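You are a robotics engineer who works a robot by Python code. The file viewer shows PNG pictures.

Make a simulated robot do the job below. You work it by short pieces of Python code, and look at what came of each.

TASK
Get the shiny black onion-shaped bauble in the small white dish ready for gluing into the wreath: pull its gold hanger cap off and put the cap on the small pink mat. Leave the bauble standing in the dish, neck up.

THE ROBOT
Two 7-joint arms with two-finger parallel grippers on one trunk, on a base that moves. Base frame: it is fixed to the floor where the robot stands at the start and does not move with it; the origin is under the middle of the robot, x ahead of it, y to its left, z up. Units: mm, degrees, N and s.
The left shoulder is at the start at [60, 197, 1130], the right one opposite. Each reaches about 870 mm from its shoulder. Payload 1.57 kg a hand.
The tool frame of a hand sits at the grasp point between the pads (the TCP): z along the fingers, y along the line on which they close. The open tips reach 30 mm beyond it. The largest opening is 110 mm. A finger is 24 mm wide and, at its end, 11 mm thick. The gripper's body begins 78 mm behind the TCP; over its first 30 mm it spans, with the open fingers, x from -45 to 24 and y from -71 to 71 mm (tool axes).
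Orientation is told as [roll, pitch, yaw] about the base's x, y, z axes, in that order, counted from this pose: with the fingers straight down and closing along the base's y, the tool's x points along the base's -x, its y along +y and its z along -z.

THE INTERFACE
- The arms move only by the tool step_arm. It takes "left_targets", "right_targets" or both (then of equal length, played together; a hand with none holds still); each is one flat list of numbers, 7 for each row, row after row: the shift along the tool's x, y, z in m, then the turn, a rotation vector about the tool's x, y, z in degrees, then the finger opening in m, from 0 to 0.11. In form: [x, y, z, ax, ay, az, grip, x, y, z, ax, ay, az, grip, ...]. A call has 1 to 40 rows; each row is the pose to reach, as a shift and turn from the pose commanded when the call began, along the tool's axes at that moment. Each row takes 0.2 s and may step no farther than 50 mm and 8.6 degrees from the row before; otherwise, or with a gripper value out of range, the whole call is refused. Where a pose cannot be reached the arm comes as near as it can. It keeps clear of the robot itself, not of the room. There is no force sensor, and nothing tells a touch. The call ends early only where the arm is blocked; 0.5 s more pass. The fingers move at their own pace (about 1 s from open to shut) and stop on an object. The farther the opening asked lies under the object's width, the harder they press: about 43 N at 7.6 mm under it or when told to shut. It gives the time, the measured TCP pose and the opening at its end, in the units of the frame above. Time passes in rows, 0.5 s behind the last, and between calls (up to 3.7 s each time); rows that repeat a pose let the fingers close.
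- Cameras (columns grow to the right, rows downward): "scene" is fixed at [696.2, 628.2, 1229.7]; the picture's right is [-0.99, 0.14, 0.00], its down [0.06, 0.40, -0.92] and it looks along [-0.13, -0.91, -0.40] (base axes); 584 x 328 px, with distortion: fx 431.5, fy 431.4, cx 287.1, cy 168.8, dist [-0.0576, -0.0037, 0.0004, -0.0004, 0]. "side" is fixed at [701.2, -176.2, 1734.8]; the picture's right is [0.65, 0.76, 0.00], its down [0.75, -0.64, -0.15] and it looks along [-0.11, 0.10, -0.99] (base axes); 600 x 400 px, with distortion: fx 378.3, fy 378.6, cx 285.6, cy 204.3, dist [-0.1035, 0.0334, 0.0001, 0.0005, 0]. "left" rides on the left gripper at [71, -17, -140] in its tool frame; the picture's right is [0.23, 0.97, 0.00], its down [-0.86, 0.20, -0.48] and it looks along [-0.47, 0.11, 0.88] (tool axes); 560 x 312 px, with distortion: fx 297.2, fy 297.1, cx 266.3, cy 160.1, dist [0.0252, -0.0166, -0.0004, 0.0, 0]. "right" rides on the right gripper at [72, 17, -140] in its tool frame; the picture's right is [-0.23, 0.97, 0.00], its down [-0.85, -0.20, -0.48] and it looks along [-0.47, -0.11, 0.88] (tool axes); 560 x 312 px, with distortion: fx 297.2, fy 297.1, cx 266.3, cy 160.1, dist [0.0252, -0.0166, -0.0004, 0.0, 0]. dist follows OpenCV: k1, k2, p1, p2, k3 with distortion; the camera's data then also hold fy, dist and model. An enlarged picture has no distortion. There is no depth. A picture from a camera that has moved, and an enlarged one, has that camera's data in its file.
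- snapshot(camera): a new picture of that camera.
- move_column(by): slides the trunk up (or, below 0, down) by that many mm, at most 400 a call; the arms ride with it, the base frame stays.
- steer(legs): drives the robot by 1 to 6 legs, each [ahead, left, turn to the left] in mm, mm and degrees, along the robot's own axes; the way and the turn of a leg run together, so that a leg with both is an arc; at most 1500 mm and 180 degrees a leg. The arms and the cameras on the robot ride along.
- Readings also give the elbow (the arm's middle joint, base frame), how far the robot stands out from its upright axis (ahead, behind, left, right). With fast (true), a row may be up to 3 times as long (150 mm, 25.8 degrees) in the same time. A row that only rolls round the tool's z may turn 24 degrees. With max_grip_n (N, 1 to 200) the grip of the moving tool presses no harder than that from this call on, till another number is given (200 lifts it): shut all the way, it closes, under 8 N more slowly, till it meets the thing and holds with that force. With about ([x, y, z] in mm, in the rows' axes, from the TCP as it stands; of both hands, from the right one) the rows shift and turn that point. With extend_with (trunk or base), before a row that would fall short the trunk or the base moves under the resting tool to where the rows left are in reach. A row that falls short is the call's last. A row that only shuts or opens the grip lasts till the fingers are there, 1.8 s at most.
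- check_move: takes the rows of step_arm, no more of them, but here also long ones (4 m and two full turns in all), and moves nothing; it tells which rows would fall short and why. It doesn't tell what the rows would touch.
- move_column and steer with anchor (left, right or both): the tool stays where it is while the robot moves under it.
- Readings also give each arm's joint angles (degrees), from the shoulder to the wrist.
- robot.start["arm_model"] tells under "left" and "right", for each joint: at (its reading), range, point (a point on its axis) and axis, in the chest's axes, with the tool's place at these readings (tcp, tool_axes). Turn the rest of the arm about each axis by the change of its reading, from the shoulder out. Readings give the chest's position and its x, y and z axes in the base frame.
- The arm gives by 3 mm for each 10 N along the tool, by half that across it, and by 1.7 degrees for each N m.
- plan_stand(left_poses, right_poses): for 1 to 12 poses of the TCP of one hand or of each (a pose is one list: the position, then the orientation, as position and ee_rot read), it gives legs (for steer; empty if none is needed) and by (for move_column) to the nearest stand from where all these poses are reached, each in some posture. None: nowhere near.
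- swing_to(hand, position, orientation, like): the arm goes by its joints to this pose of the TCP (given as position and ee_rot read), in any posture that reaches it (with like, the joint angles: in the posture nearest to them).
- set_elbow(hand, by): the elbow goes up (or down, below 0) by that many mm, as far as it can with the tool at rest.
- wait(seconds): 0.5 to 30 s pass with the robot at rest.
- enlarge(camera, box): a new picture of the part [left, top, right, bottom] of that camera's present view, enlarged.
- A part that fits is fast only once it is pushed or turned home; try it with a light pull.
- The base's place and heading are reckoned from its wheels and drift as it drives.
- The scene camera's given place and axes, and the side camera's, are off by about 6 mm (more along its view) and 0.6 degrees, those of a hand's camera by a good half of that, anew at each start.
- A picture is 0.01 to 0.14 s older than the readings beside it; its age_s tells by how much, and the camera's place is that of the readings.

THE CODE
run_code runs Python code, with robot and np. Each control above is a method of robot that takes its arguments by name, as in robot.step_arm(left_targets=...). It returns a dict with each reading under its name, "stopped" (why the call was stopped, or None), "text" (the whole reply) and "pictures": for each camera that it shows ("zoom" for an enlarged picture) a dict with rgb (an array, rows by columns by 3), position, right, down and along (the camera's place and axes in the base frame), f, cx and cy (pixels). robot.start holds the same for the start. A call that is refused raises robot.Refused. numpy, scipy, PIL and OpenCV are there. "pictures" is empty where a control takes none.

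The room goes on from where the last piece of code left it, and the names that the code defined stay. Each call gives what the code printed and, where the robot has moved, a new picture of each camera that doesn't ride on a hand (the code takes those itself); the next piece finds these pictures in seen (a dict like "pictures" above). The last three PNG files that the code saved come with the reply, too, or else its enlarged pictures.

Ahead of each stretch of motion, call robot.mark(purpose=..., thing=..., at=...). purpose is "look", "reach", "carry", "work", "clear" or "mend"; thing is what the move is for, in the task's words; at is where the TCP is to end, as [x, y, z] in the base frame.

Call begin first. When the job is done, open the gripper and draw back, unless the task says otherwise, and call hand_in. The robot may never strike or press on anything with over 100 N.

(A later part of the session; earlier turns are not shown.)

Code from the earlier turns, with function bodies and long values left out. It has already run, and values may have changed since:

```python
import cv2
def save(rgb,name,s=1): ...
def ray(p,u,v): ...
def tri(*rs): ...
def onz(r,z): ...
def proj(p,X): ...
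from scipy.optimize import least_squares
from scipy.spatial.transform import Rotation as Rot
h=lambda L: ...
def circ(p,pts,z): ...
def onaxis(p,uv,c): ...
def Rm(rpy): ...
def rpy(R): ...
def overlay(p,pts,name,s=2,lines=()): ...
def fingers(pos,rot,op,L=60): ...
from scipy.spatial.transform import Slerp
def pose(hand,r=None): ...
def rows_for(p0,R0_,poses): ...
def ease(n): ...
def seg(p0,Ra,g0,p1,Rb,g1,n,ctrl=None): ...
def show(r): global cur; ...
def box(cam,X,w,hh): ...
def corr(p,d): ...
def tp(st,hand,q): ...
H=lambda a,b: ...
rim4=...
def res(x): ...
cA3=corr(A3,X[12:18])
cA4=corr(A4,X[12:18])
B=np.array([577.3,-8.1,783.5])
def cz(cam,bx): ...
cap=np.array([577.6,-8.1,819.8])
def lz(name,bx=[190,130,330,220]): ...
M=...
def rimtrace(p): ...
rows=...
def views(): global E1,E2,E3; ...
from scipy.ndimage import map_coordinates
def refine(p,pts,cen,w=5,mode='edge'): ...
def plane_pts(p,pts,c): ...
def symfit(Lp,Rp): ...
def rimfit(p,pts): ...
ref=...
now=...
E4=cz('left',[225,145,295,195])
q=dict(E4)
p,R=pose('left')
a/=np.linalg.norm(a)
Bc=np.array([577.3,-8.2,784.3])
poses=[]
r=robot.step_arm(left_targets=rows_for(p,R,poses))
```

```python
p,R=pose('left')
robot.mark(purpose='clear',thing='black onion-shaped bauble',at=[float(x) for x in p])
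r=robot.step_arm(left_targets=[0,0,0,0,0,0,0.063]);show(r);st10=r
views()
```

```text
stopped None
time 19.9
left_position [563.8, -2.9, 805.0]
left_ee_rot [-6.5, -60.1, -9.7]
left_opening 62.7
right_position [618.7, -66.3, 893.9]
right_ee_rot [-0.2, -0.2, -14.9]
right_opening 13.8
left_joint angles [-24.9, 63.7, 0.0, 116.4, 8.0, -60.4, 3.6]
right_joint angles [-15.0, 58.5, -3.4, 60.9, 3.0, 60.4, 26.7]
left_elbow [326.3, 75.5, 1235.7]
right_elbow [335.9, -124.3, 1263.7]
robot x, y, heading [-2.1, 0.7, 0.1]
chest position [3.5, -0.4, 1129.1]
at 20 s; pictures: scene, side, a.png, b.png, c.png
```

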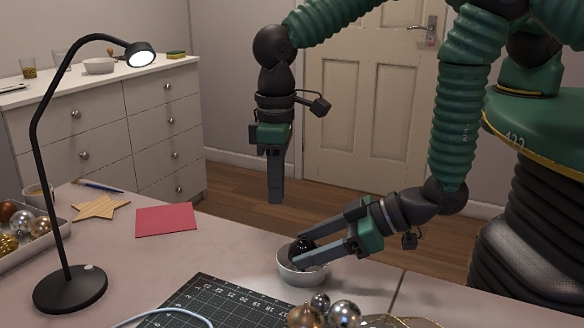

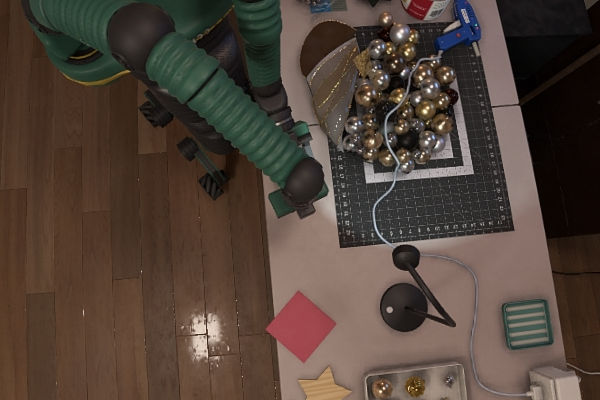

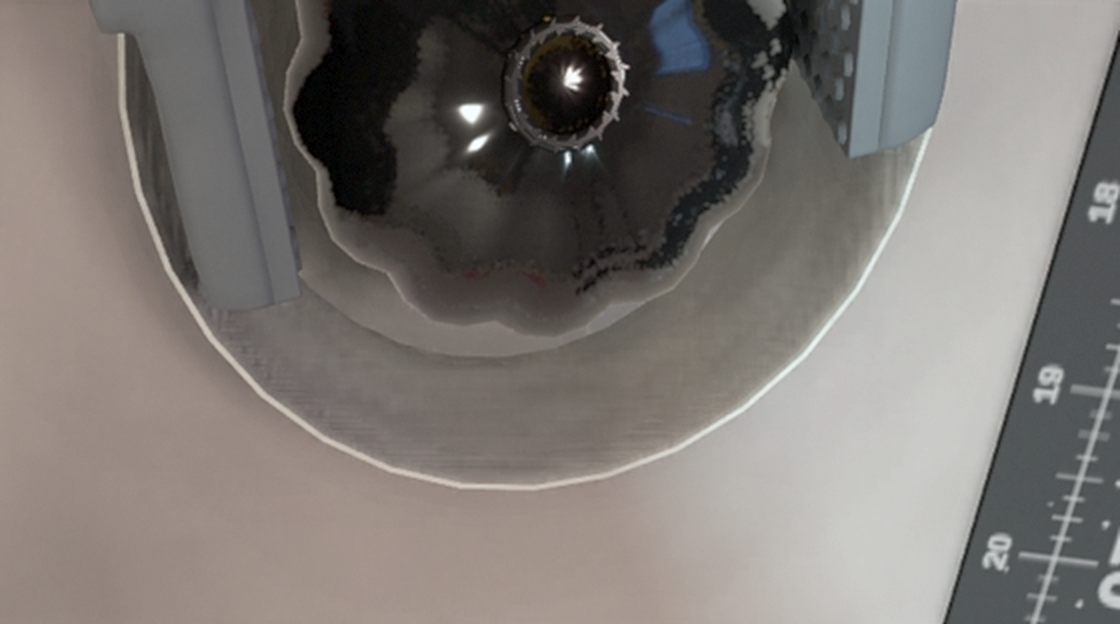

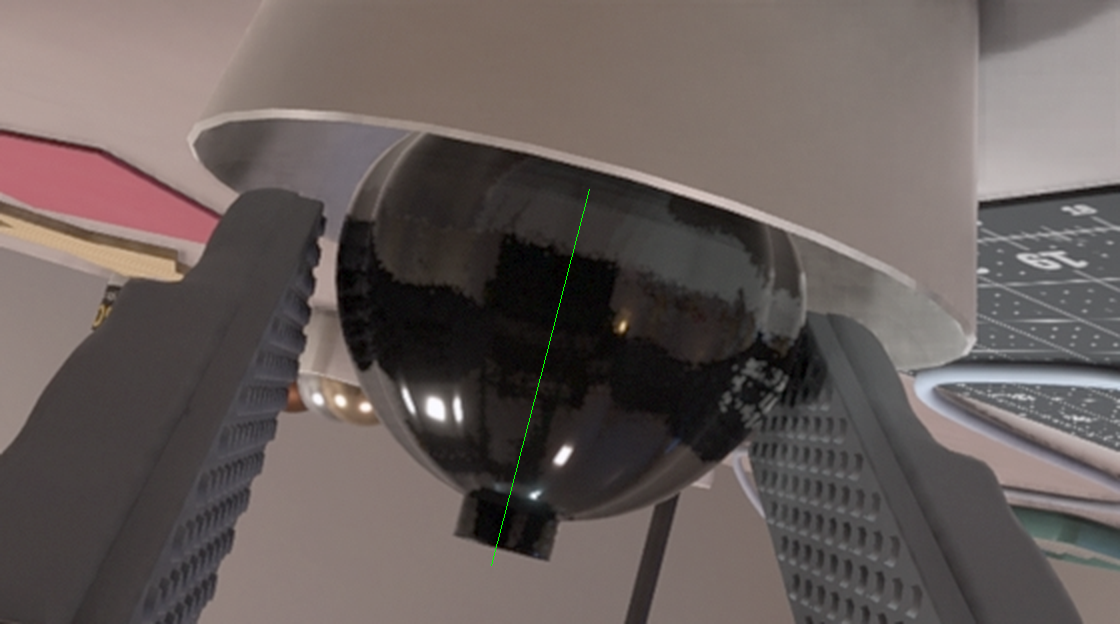

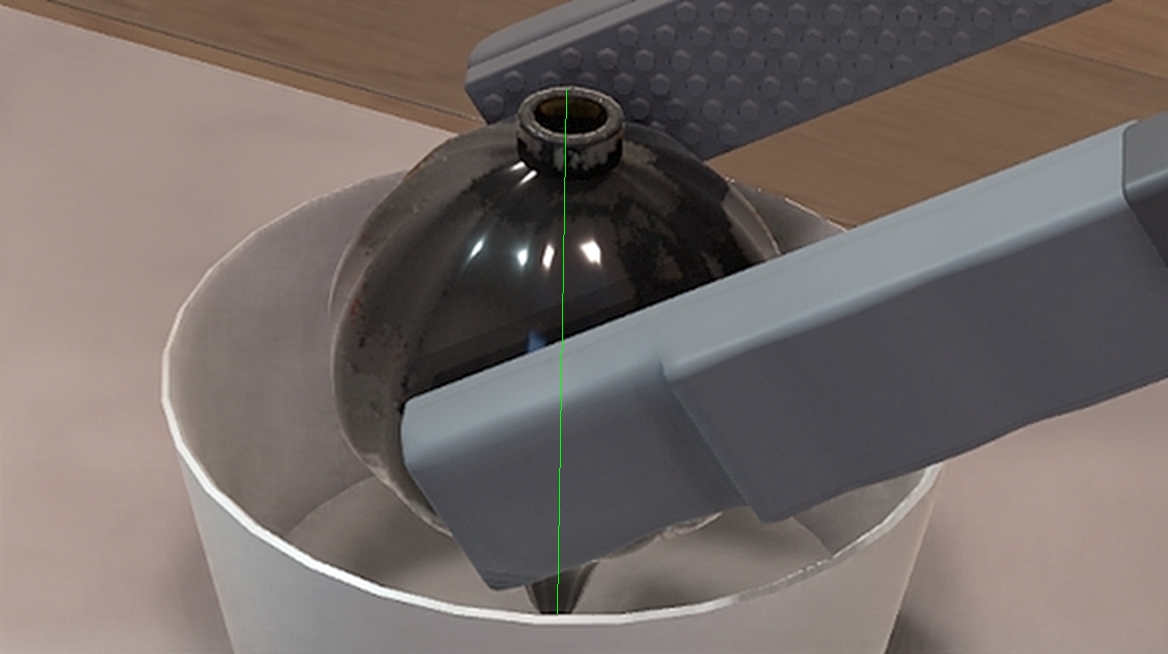

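```python
old=(E1,E2,E3)
views()
for a_,b_ in zip(old,(E1,E2,E3)):
    print(np.abs(cv2.GaussianBlur(a_['rgb'].astype(np.float32),(0,0),1.5)-cv2.GaussianBlur(b_['rgb'].astype(np.float32),(0,0),1.5)).max())
```

```text
25.94249
12.072525
1.5289841
at 20 s; pictures: a.png, b.png, c.png
```

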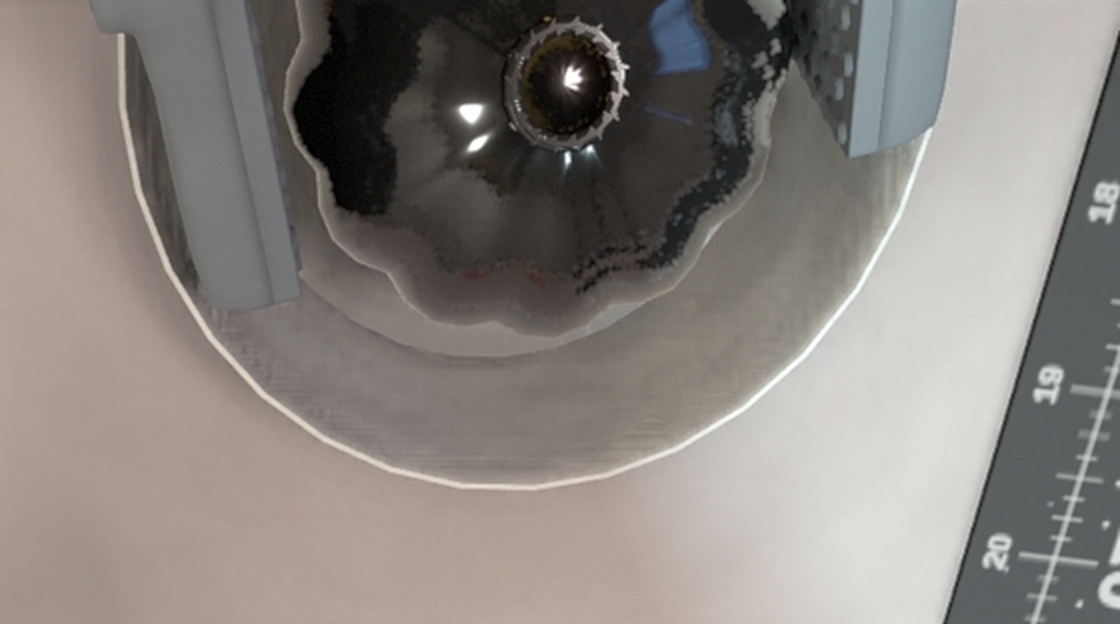

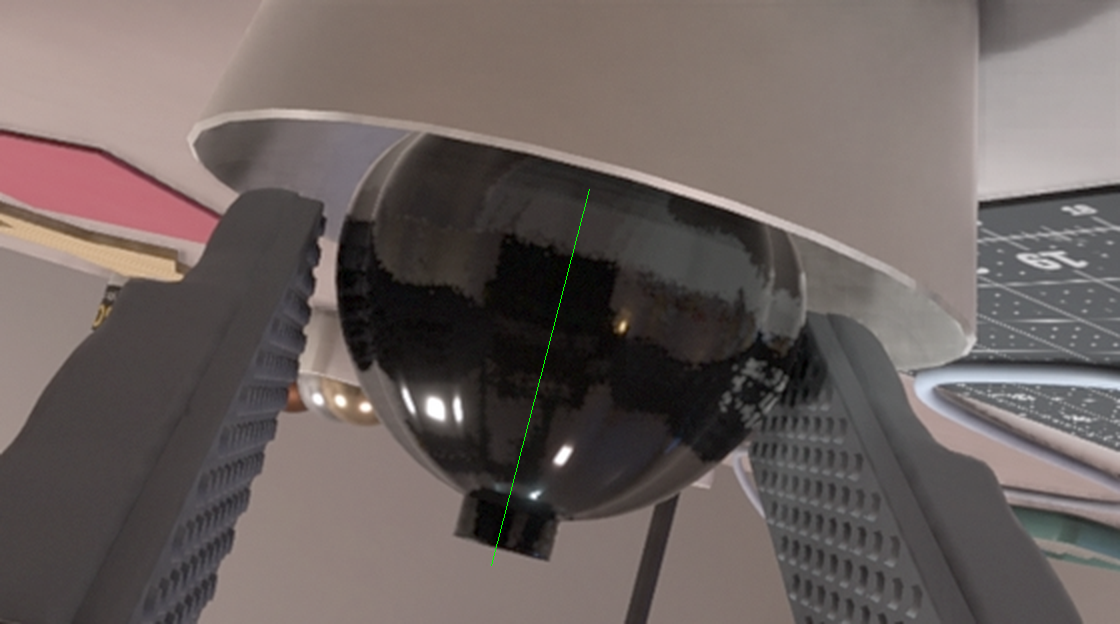

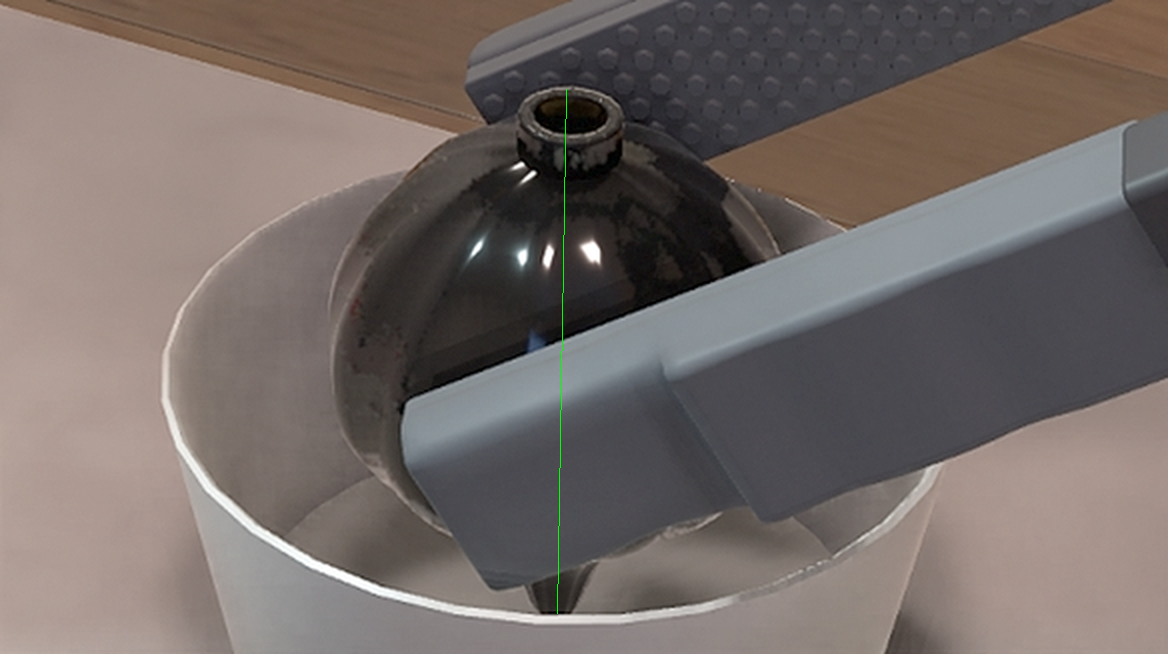

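```python
p,R=pose('left')
l=np.cross([0,0,1],a)
poses=[(p+[0,0,dz]+l*dy,R,63) for dz,dy in [(0.8,0),(2,0.1),(4,0.3),(7,0.4),(11,0.4)]]
robot.mark(purpose='clear',thing='black onion-shaped bauble',at=[float(x) for x in poses[-1][0]])
r=robot.step_arm(left_targets=rows_for(p,R,poses));show(r);st11=r
views()
```

```text
stopped None
time 21.4
left_position [563.0, -3.0, 813.9]
left_ee_rot [-6.3, -60.1, -9.5]
left_opening 62.7
right_position [618.7, -66.3, 894.0]
right_ee_rot [-0.2, -0.2, -14.9]
right_opening 13.8
left_joint angles [-24.9, 61.6, 0.0, 117.8, 8.0, -59.7, 3.5]
right_joint angles [-15.0, 58.5, -3.4, 60.9, 3.0, 60.4, 26.7]
left_elbow [323.7, 76.6, 1246.4]
right_elbow [335.9, -124.3, 1263.7]
robot x, y, heading [-2.1, 0.7, 0.1]
chest position [3.4, -0.4, 1129.1]
at 21 s; pictures: scene, side, a.png, b.png, c.png
```

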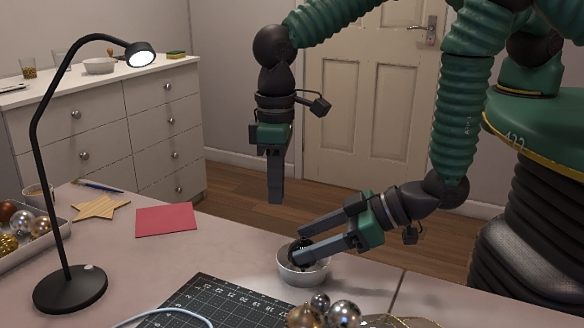

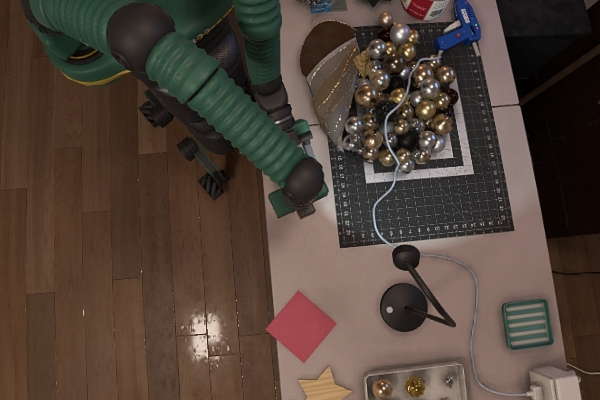

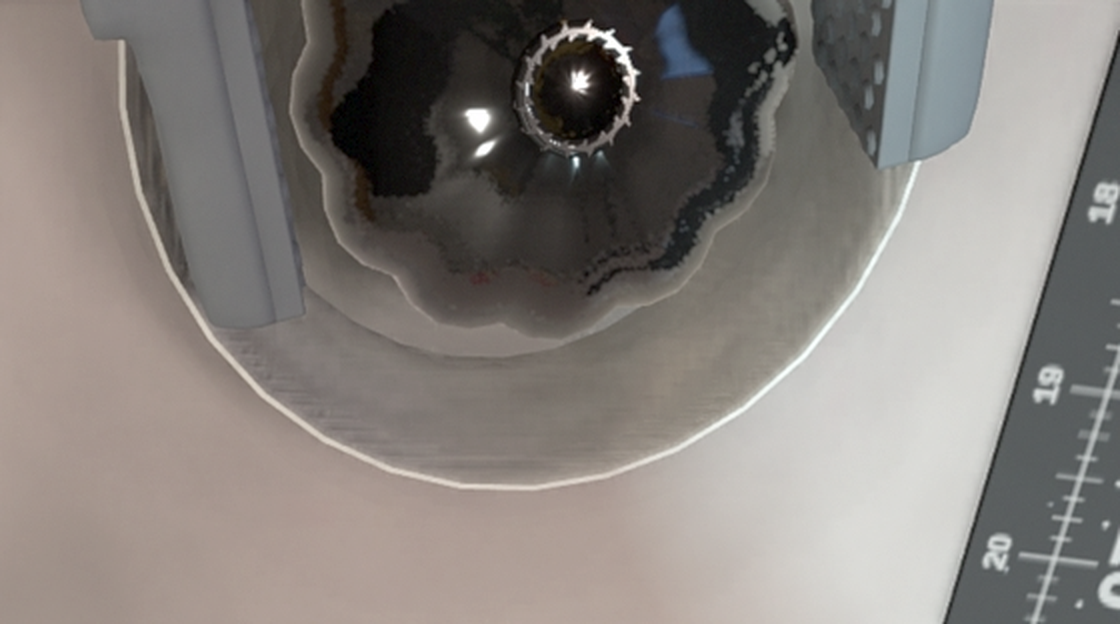

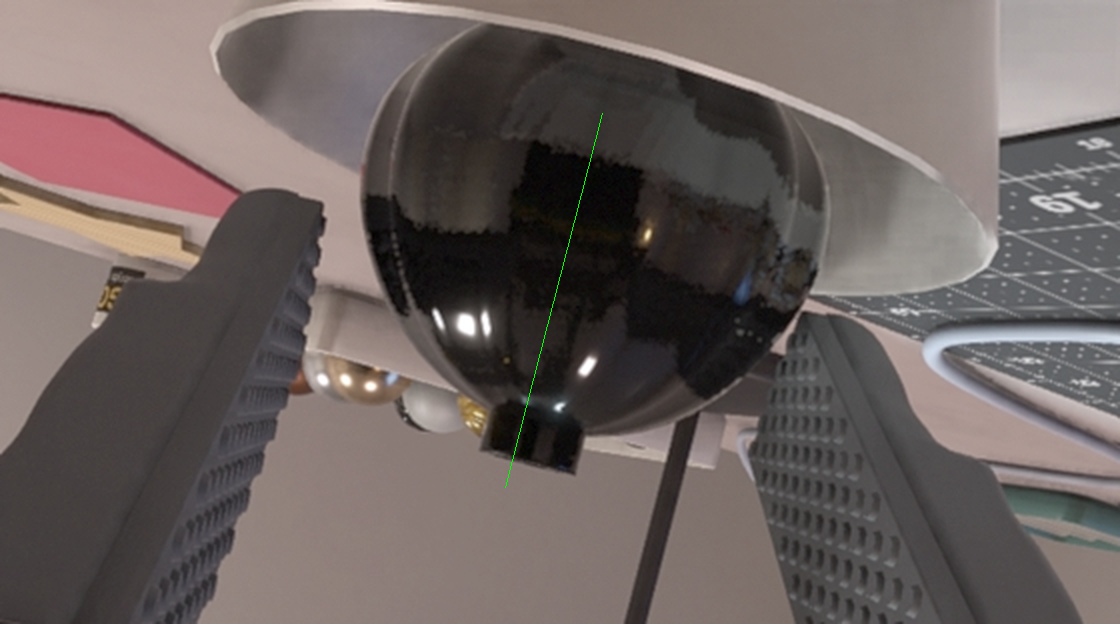

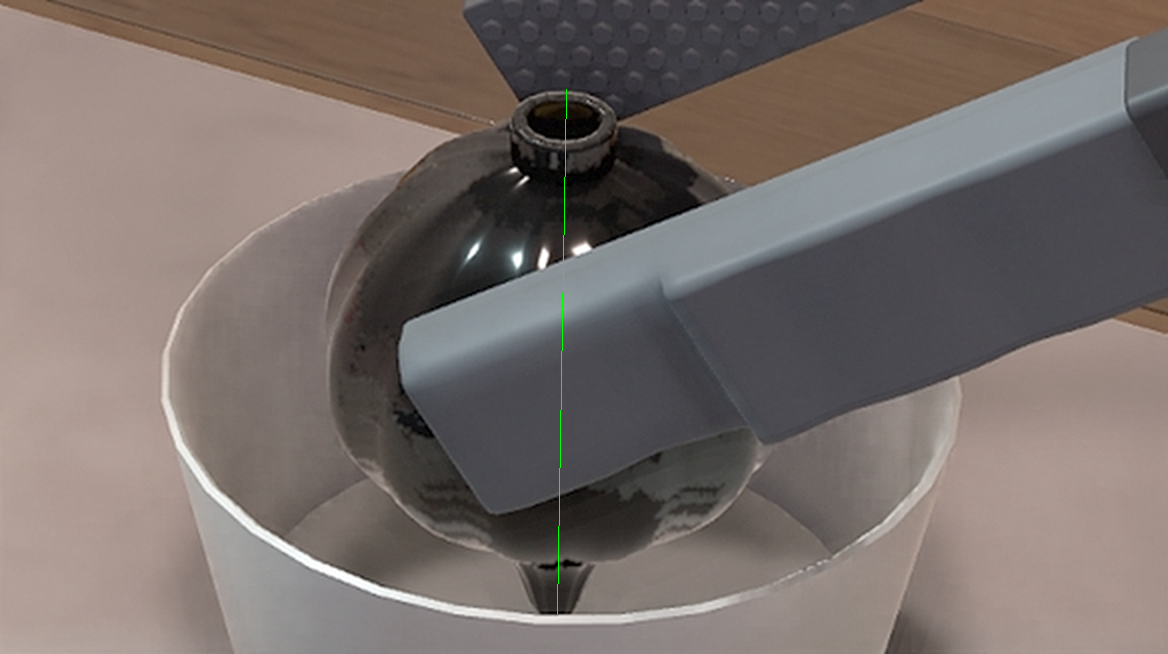

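```python
old=(E1,E2,E3)
views()
for a_,b_ in zip(old,(E1,E2,E3)):
    print(np.abs(cv2.GaussianBlur(a_['rgb'].astype(np.float32),(0,0),1.5)-cv2.GaussianBlur(b_['rgb'].astype(np.float32),(0,0),1.5)).max())
```

```text
8.286362
15.00325
1.5784454
at 21 s; pictures: a.png, b.png, c.png
```

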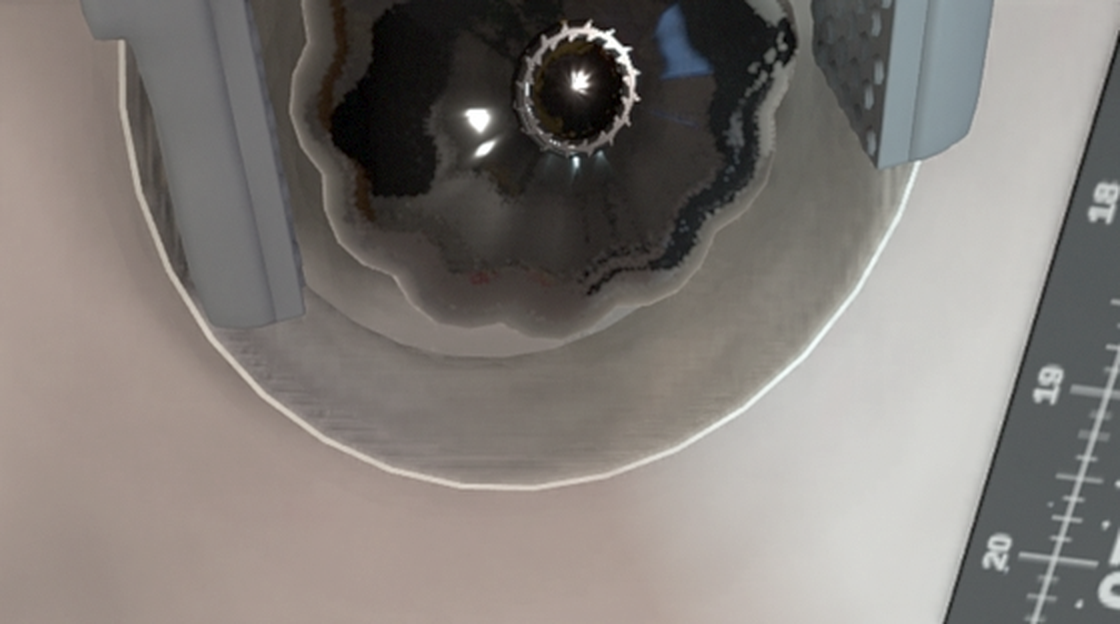

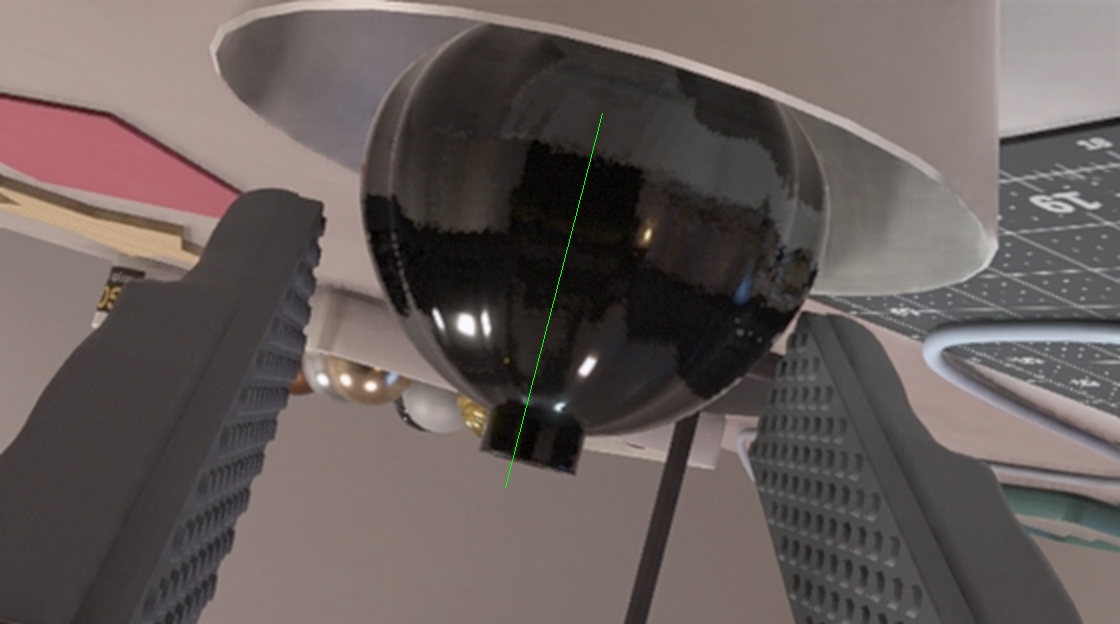

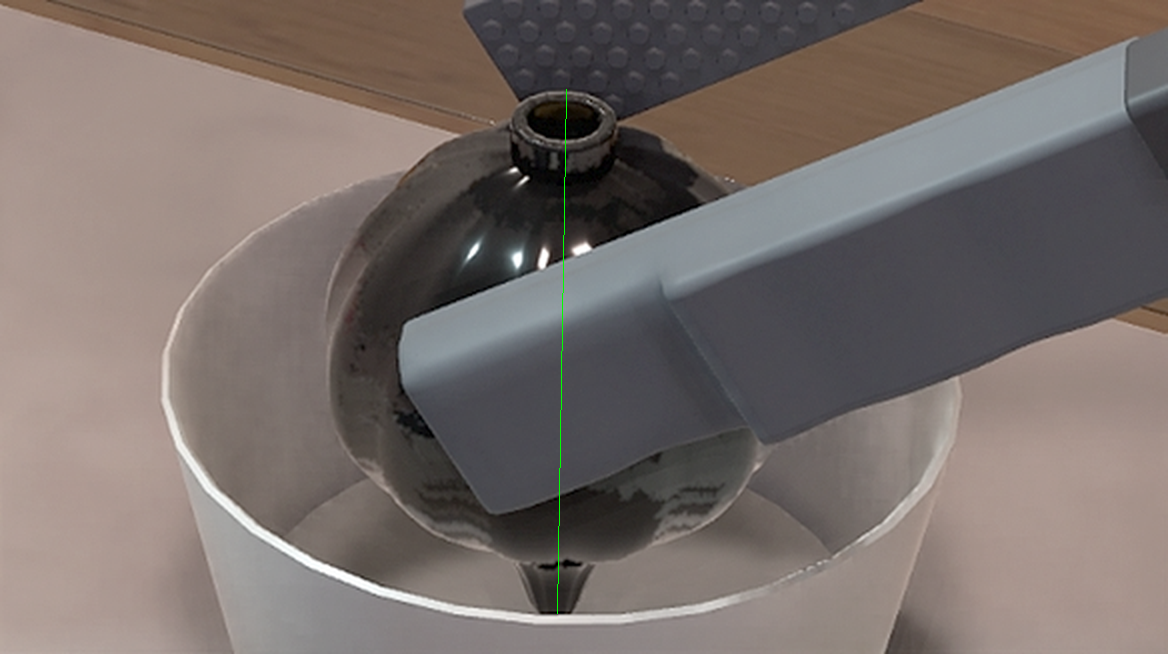

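```python
r=robot.wait(seconds=1.0);cur=r;print(r['time'])
views()
```

```text
22.4
at 22 s; pictures: scene, side, a.png, b.png, c.png
```

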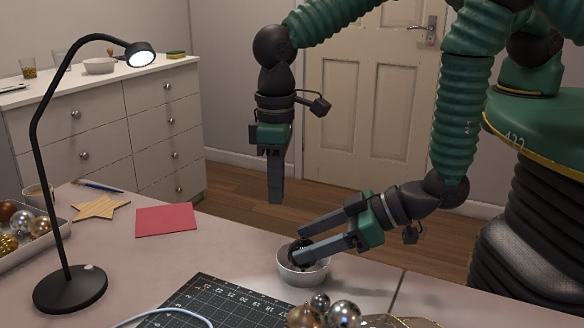

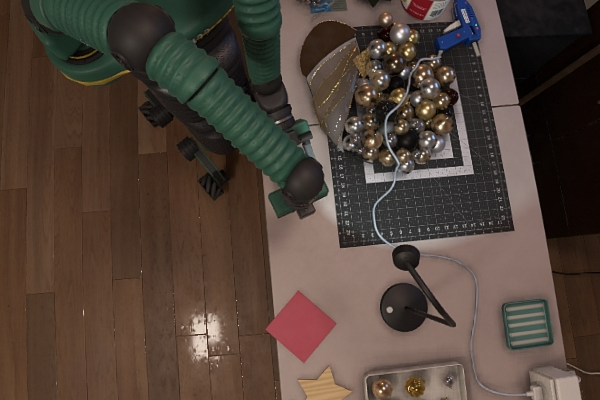

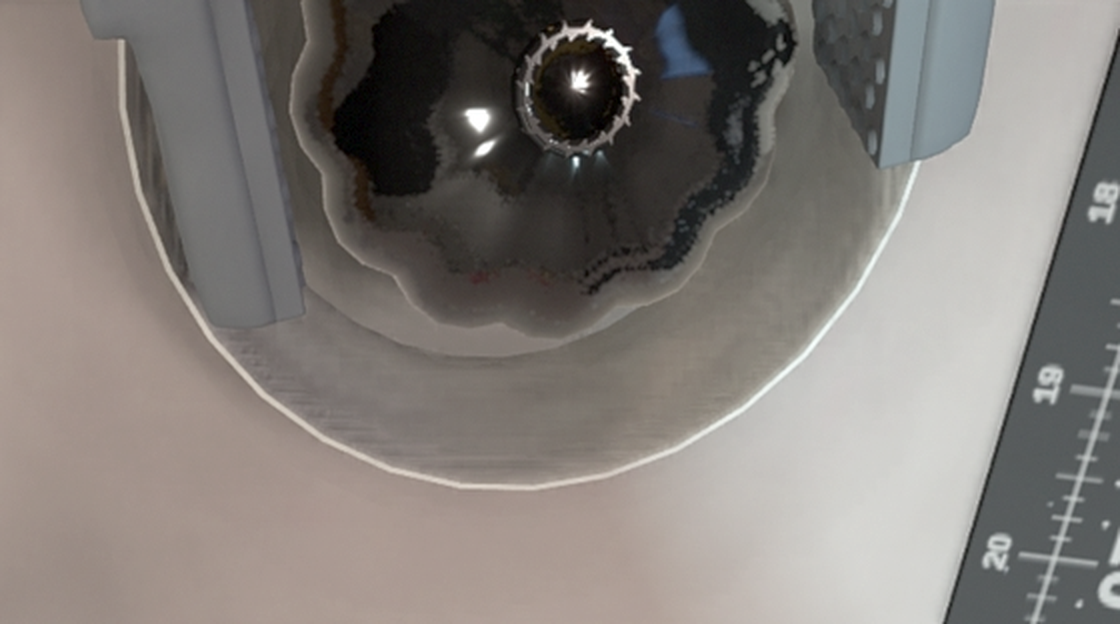

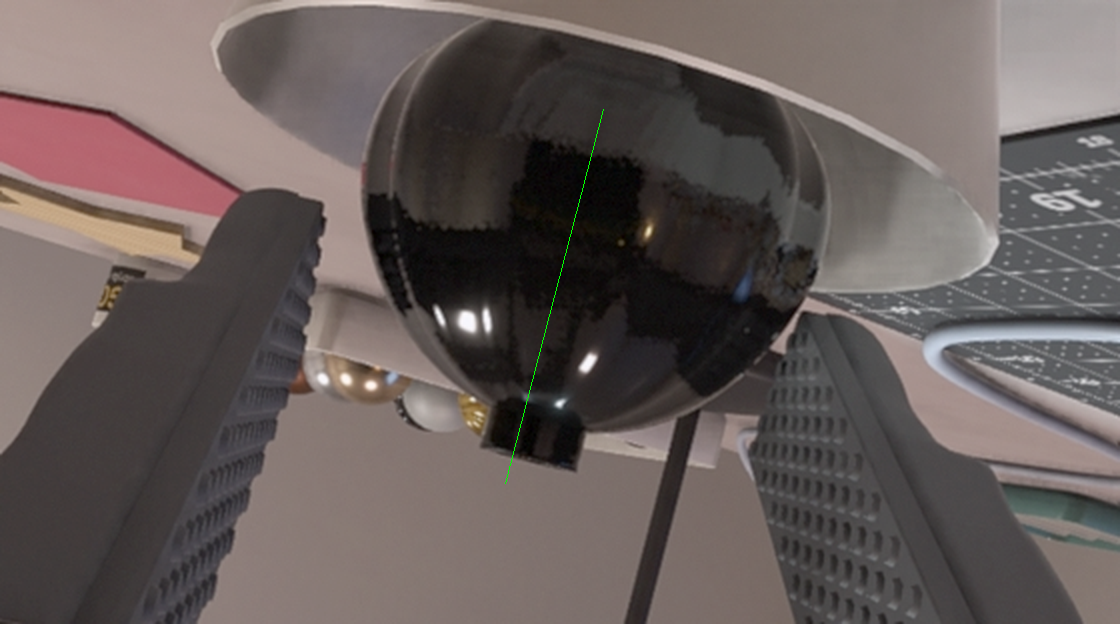

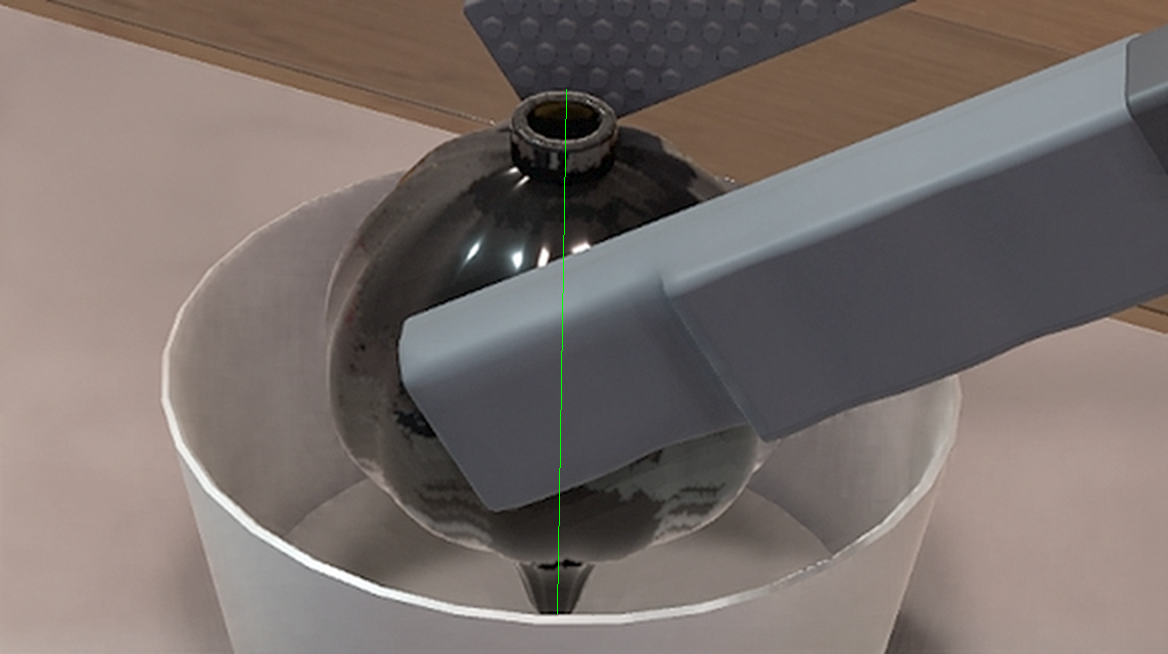

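```python
p,R=pose('left')
outL=np.array([495,62,940.]);RO=Rm([0,-35,-15])
path=seg(p,R,63,outL,RO,100,9,ctrl=p+[-28,8,75])
sl=Slerp([0,1],Rot.from_matrix([R,RO]))
path=[(q,sl(max(0,(i-1)/7)).as_matrix(),63 if i<2 else 63+37*(i-1)/7) for i,(q,_,g) in enumerate(path)]
print([q.round().tolist() for q,_,_ in path])
rows=rows_for(p,R,path)
t=robot.check_move(left_targets=rows)['text'];print(t)
if 'every row is in reach' in t:
    robot.mark(purpose='clear',thing='black onion-shaped bauble',at=[float(x) for x in outL])
    r=robot.step_arm(left_targets=rows);show(r)
    q=cz('scene',[280,230,330,275]);overlay(q,[],'a.png',2,[[cap,[cap[0],cap[1],742]]])
```

```text
[[559.0, -1.0, 825.0], [553.0, 1.0, 840.0], [545.0, 6.0, 857.0], [537.0, 13.0, 874.0], [527.0, 22.0, 892.0], [518.0, 33.0, 908.0], [509.0, 44.0, 922.0], [501.0, 54.0, 933.0], [495.0, 62.0, 940.0]]
every row is in reach
stopped None
time 25.2
left_position [494.2, 61.7, 939.5]
left_ee_rot [-0.1, -35.1, -15.1]
left_opening 99.7
right_position [618.6, -66.0, 894.0]
right_ee_rot [-0.2, -0.2, -14.9]
right_opening 13.8
left_joint angles [-21.4, 21.8, -3.2, 132.8, 5.3, -9.8, -1.9]
right_joint angles [-15.0, 58.6, -3.4, 60.8, 3.0, 60.5, 26.7]
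left_elbow [200.0, 146.4, 1404.0]
right_elbow [335.0, -127.8, 1260.7]
robot x, y, heading [-2.1, 0.7, 0.1]
chest position [3.1, 0.0, 1129.1]
at 25 s; pictures: scene, side, a.png
```

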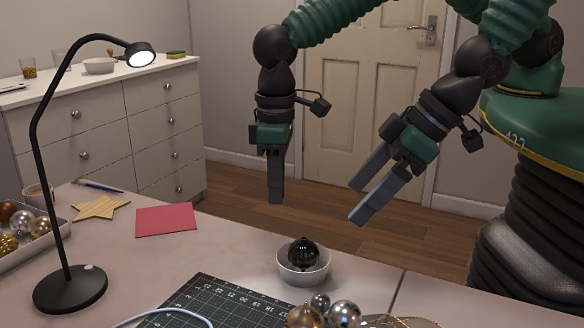

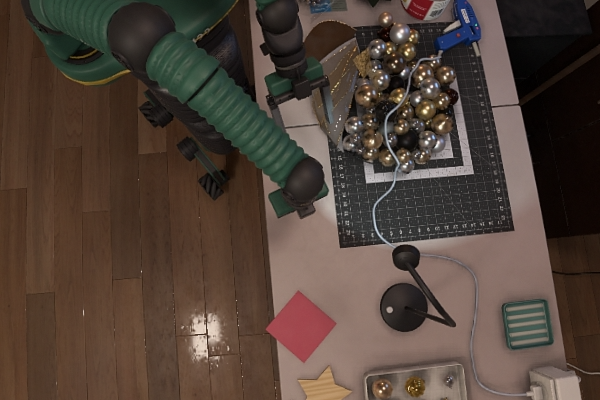

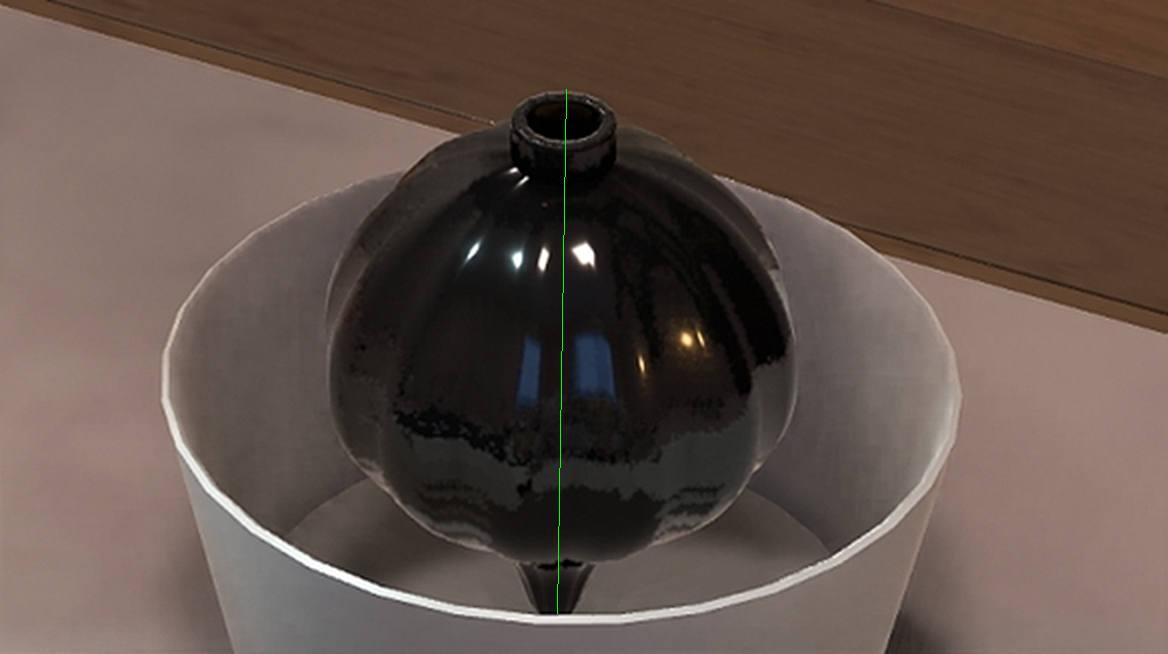

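```python
robot.mark(purpose='carry',thing='gold hanger cap',at=[846,-256,894])
r=robot.steer(legs=[[227,-191,0]]);show(r)
FR=fingers(r['right_position'],r['right_ee_rot'],r['right_opening'])
PR=robot.snapshot(camera='right')['pictures']['right'];overlay(PR,list(M),'a.png',2,[])
G1=cz('scene',[110,140,230,250]);overlay(G1,list(M),'b.png',2,FR)
```

```text
stopped None
time 27.9
left_position [725.6, -125.2, 941.2]
left_ee_rot [0.1, -34.9, -14.9]
left_opening 99.7
right_position [850.5, -253.1, 895.3]
right_ee_rot [0.0, 0.0, -14.6]
right_opening 13.8
left_joint angles [-22.0, 21.6, -3.8, 132.6, 5.7, -9.2, -2.1]
right_joint angles [-14.8, 58.7, -3.3, 60.5, 3.1, 60.8, 26.5]
left_elbow [429.3, -45.3, 1406.6]
right_elbow [565.3, -316.8, 1262.2]
robot x, y, heading [230.2, -192.5, 0.2]
chest position [235.2, -190.0, 1128.9]
at 28 s; pictures: scene, side, a.png, b.png
```

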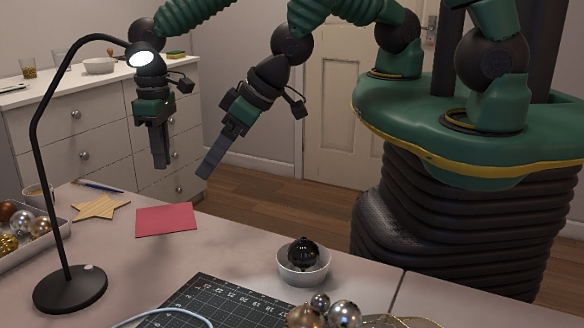

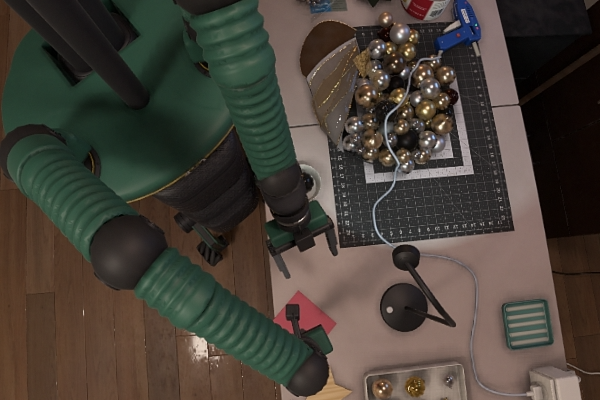

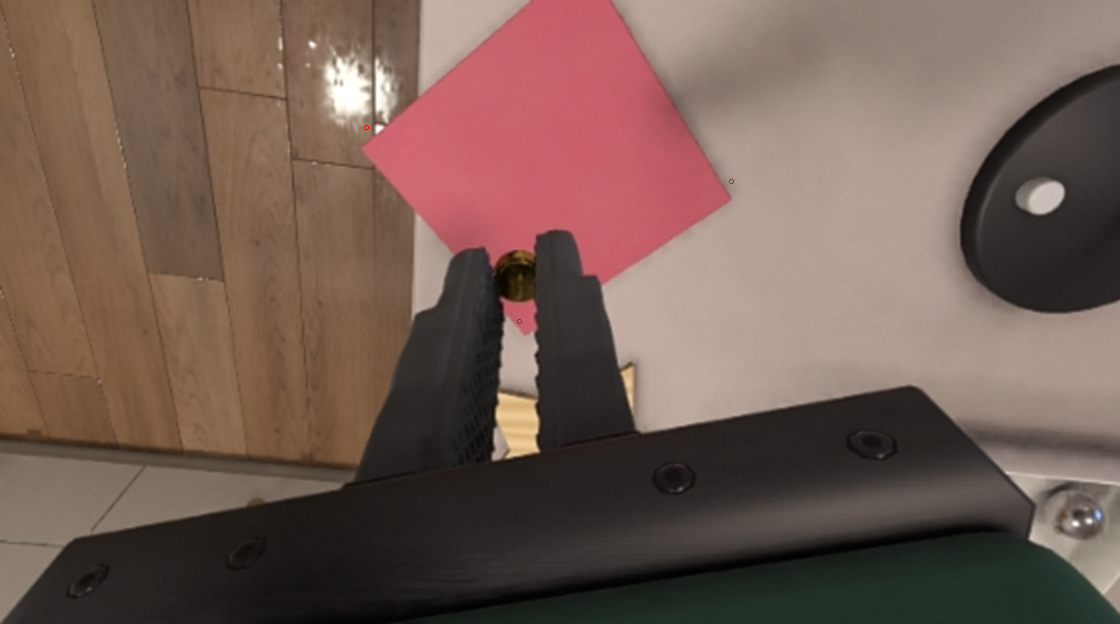

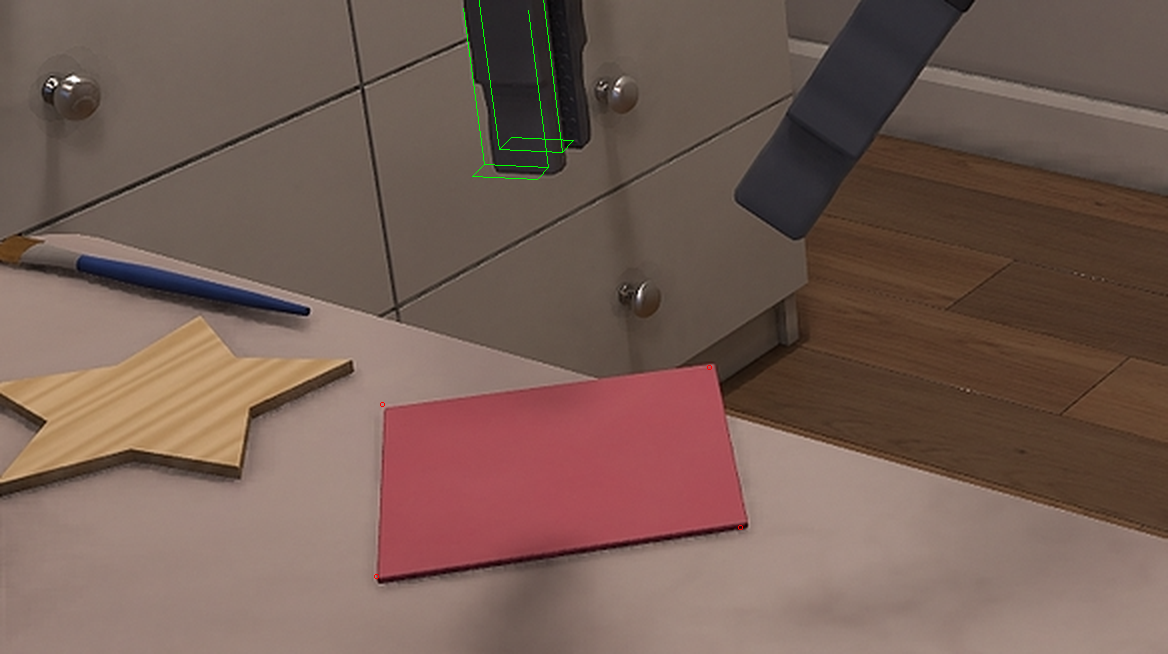

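```python
p,R=pose('right')
tgt=np.array([857,-240,773.2])
path=seg(p,R,0,tgt+[0,0,9],R,0,6,ctrl=tgt+[0,0,70])+[(tgt+[0,0,3.5],R,0),(tgt,R,0)]
rows=rows_for(p,R,path)
t=robot.check_move(right_targets=rows)['text'];print(t)
if 'every row is in reach' in t:
    robot.mark(purpose='carry',thing='gold hanger cap',at=[float(x) for x in tgt])
    r=robot.step_arm(right_targets=rows);show(r)
    FR=fingers(r['right_position'],r['right_ee_rot'],r['right_opening'])
    G1=cz('scene',[140,195,200,240]);overlay(G1,[],'a.png',2,[])
    G2=cz('right',[200,95,330,185]);overlay(G2,[],'b.png',2,[])
    PL=robot.snapshot(camera='left')['pictures']['left'];overlay(PL,[],'c.png',2,[])
    PR=robot.snapshot(camera='right')['pictures']['right']
```

```text
every row is in reach
stopped None
time 29.8
left_position [726.0, -124.7, 940.9]
left_ee_rot [0.1, -34.8, -14.8]
left_opening 99.7
right_position [858.4, -239.9, 773.5]
right_ee_rot [0.0, 0.1, -14.6]
right_opening 13.8
left_joint angles [-21.9, 21.6, -3.7, 132.6, 5.6, -9.2, -2.1]
right_joint angles [-15.5, 75.9, -2.9, 50.0, 3.4, 54.1, 27.7]
left_elbow [423.9, -44.4, 1406.1]
right_elbow [589.8, -302.9, 1170.3]
robot x, y, heading [230.1, -192.3, 0.2]
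chest position [235.6, -189.6, 1128.9]
at 30 s; pictures: scene, side, a.png, b.png, c.png
```

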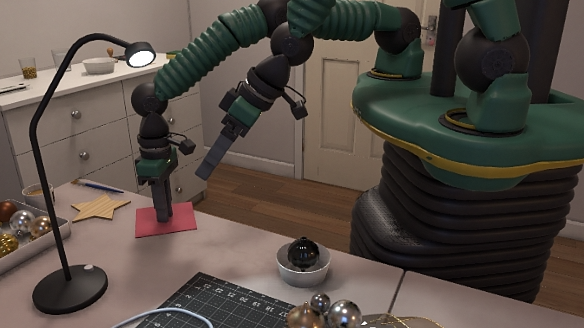

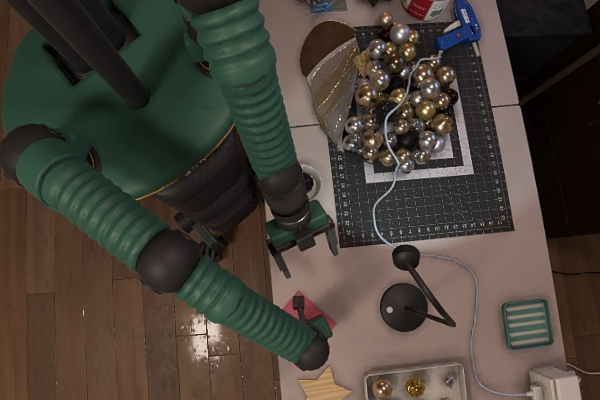

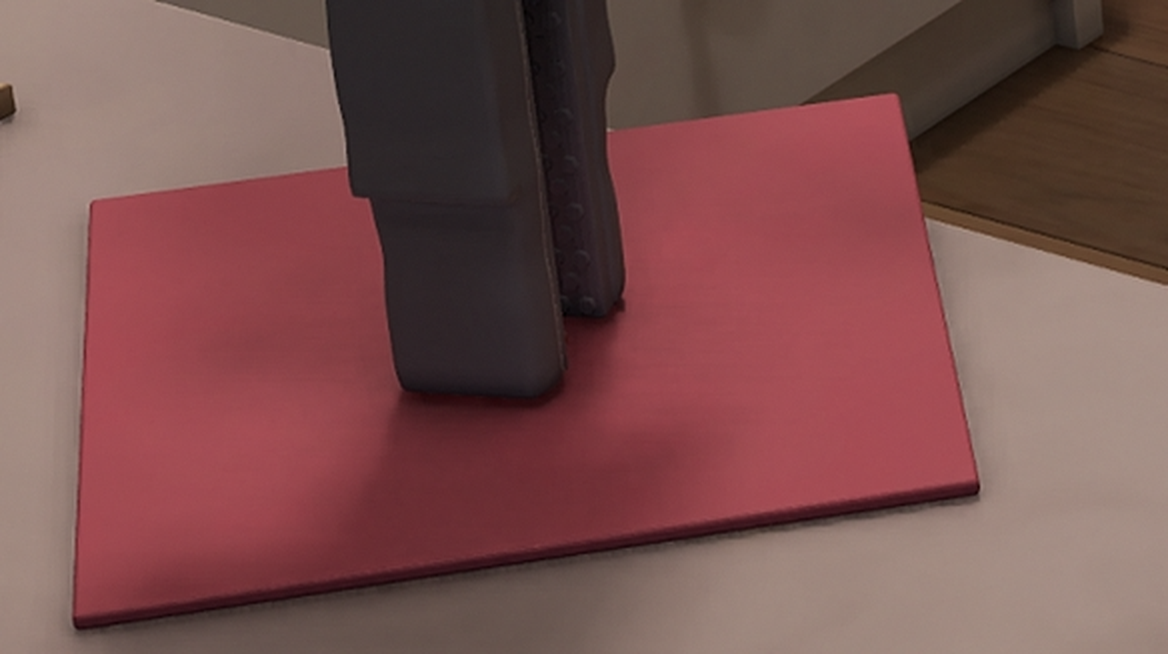

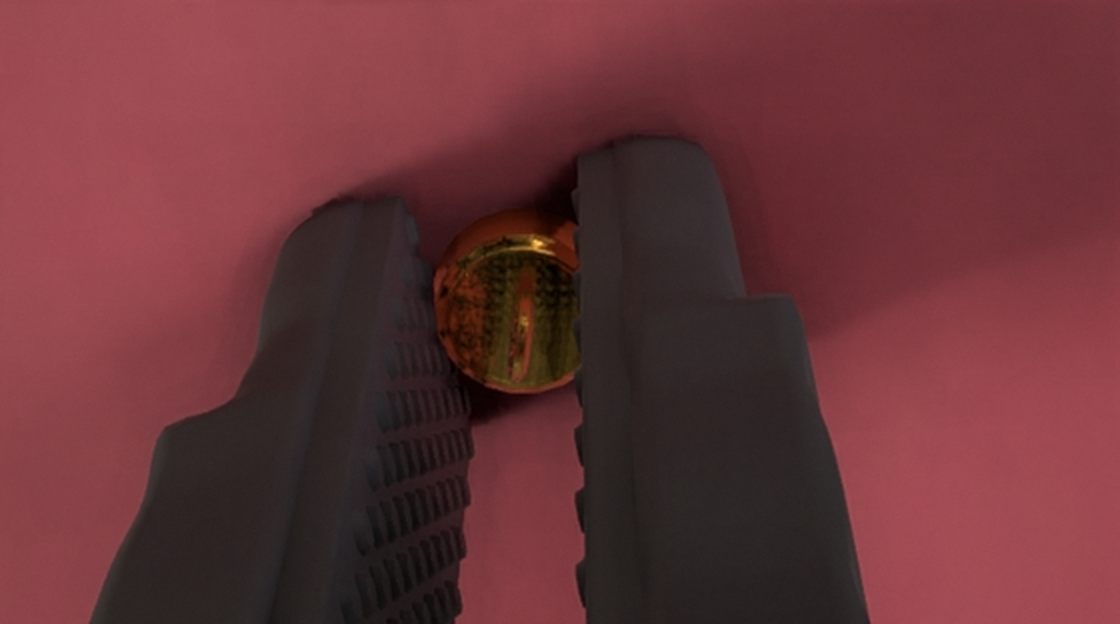

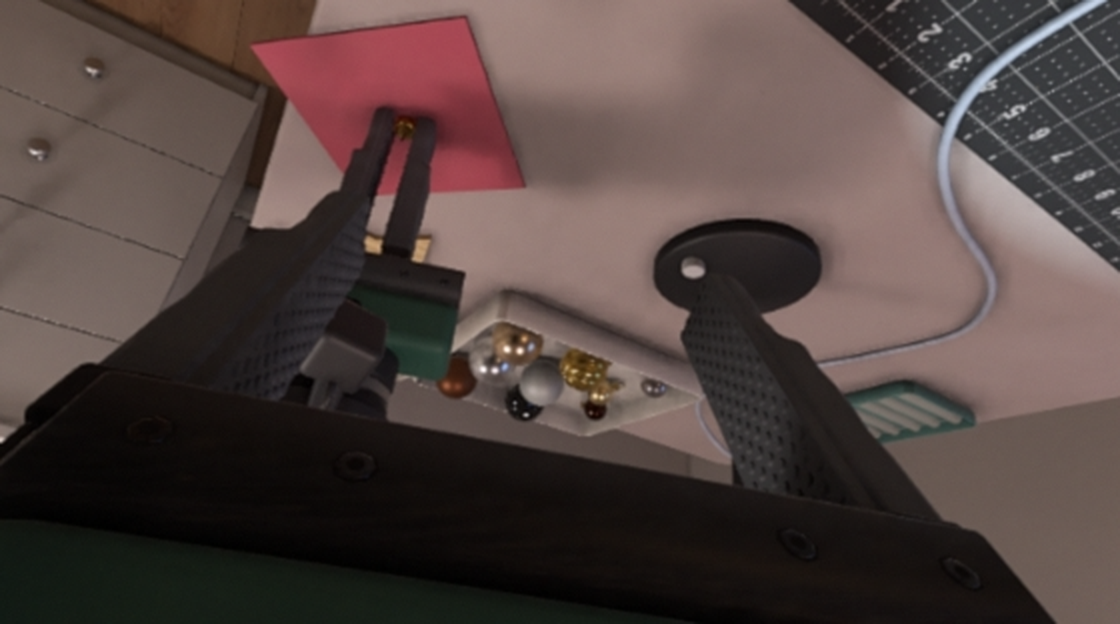

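```python
p,R=pose('right')
out=p+[-8,-10,125]
poses=[(p,R,21),(p+[0,0,3],R,26),(p+[0,0,14],R,34),(p+[0,0,36],R,46),(p+[-2,-2,66],R,58),(p+[-5,-6,96],R,70),(p+[-7,-9,116],R,80),(out,R,80)]
robot.mark(purpose='clear',thing='gold hanger cap',at=[float(x) for x in out])
r=robot.step_arm(right_targets=rows_for(p,R,poses));show(r)
G1=cz('scene',[130,190,205,245]);overlay(G1,[],'a.png',2,[])
q=cz('scene',[265,225,345,292]);overlay(q,[],'b.png',2,[])
save(robot.snapshot(camera='side')['pictures']['side']['rgb'],'c.png',2)
```

```text
stopped None
time 32.1
left_position [725.9, -124.7, 941.0]
left_ee_rot [0.1, -34.8, -14.8]
left_opening 99.7
right_position [849.0, -251.3, 899.3]
right_ee_rot [0.1, -0.1, -14.6]
right_opening 80.1
left_joint angles [-21.9, 21.7, -3.7, 132.6, 5.6, -9.1, -2.1]
right_joint angles [-15.1, 58.0, -3.2, 61.2, 3.1, 60.6, 26.8]
left_elbow [423.9, -44.4, 1406.1]
right_elbow [567.3, -314.1, 1264.1]
robot x, y, heading [230.1, -192.3, 0.2]
chest position [235.3, -189.6, 1128.9]
at 32 s; pictures: scene, side, a.png, b.png, c.png
```

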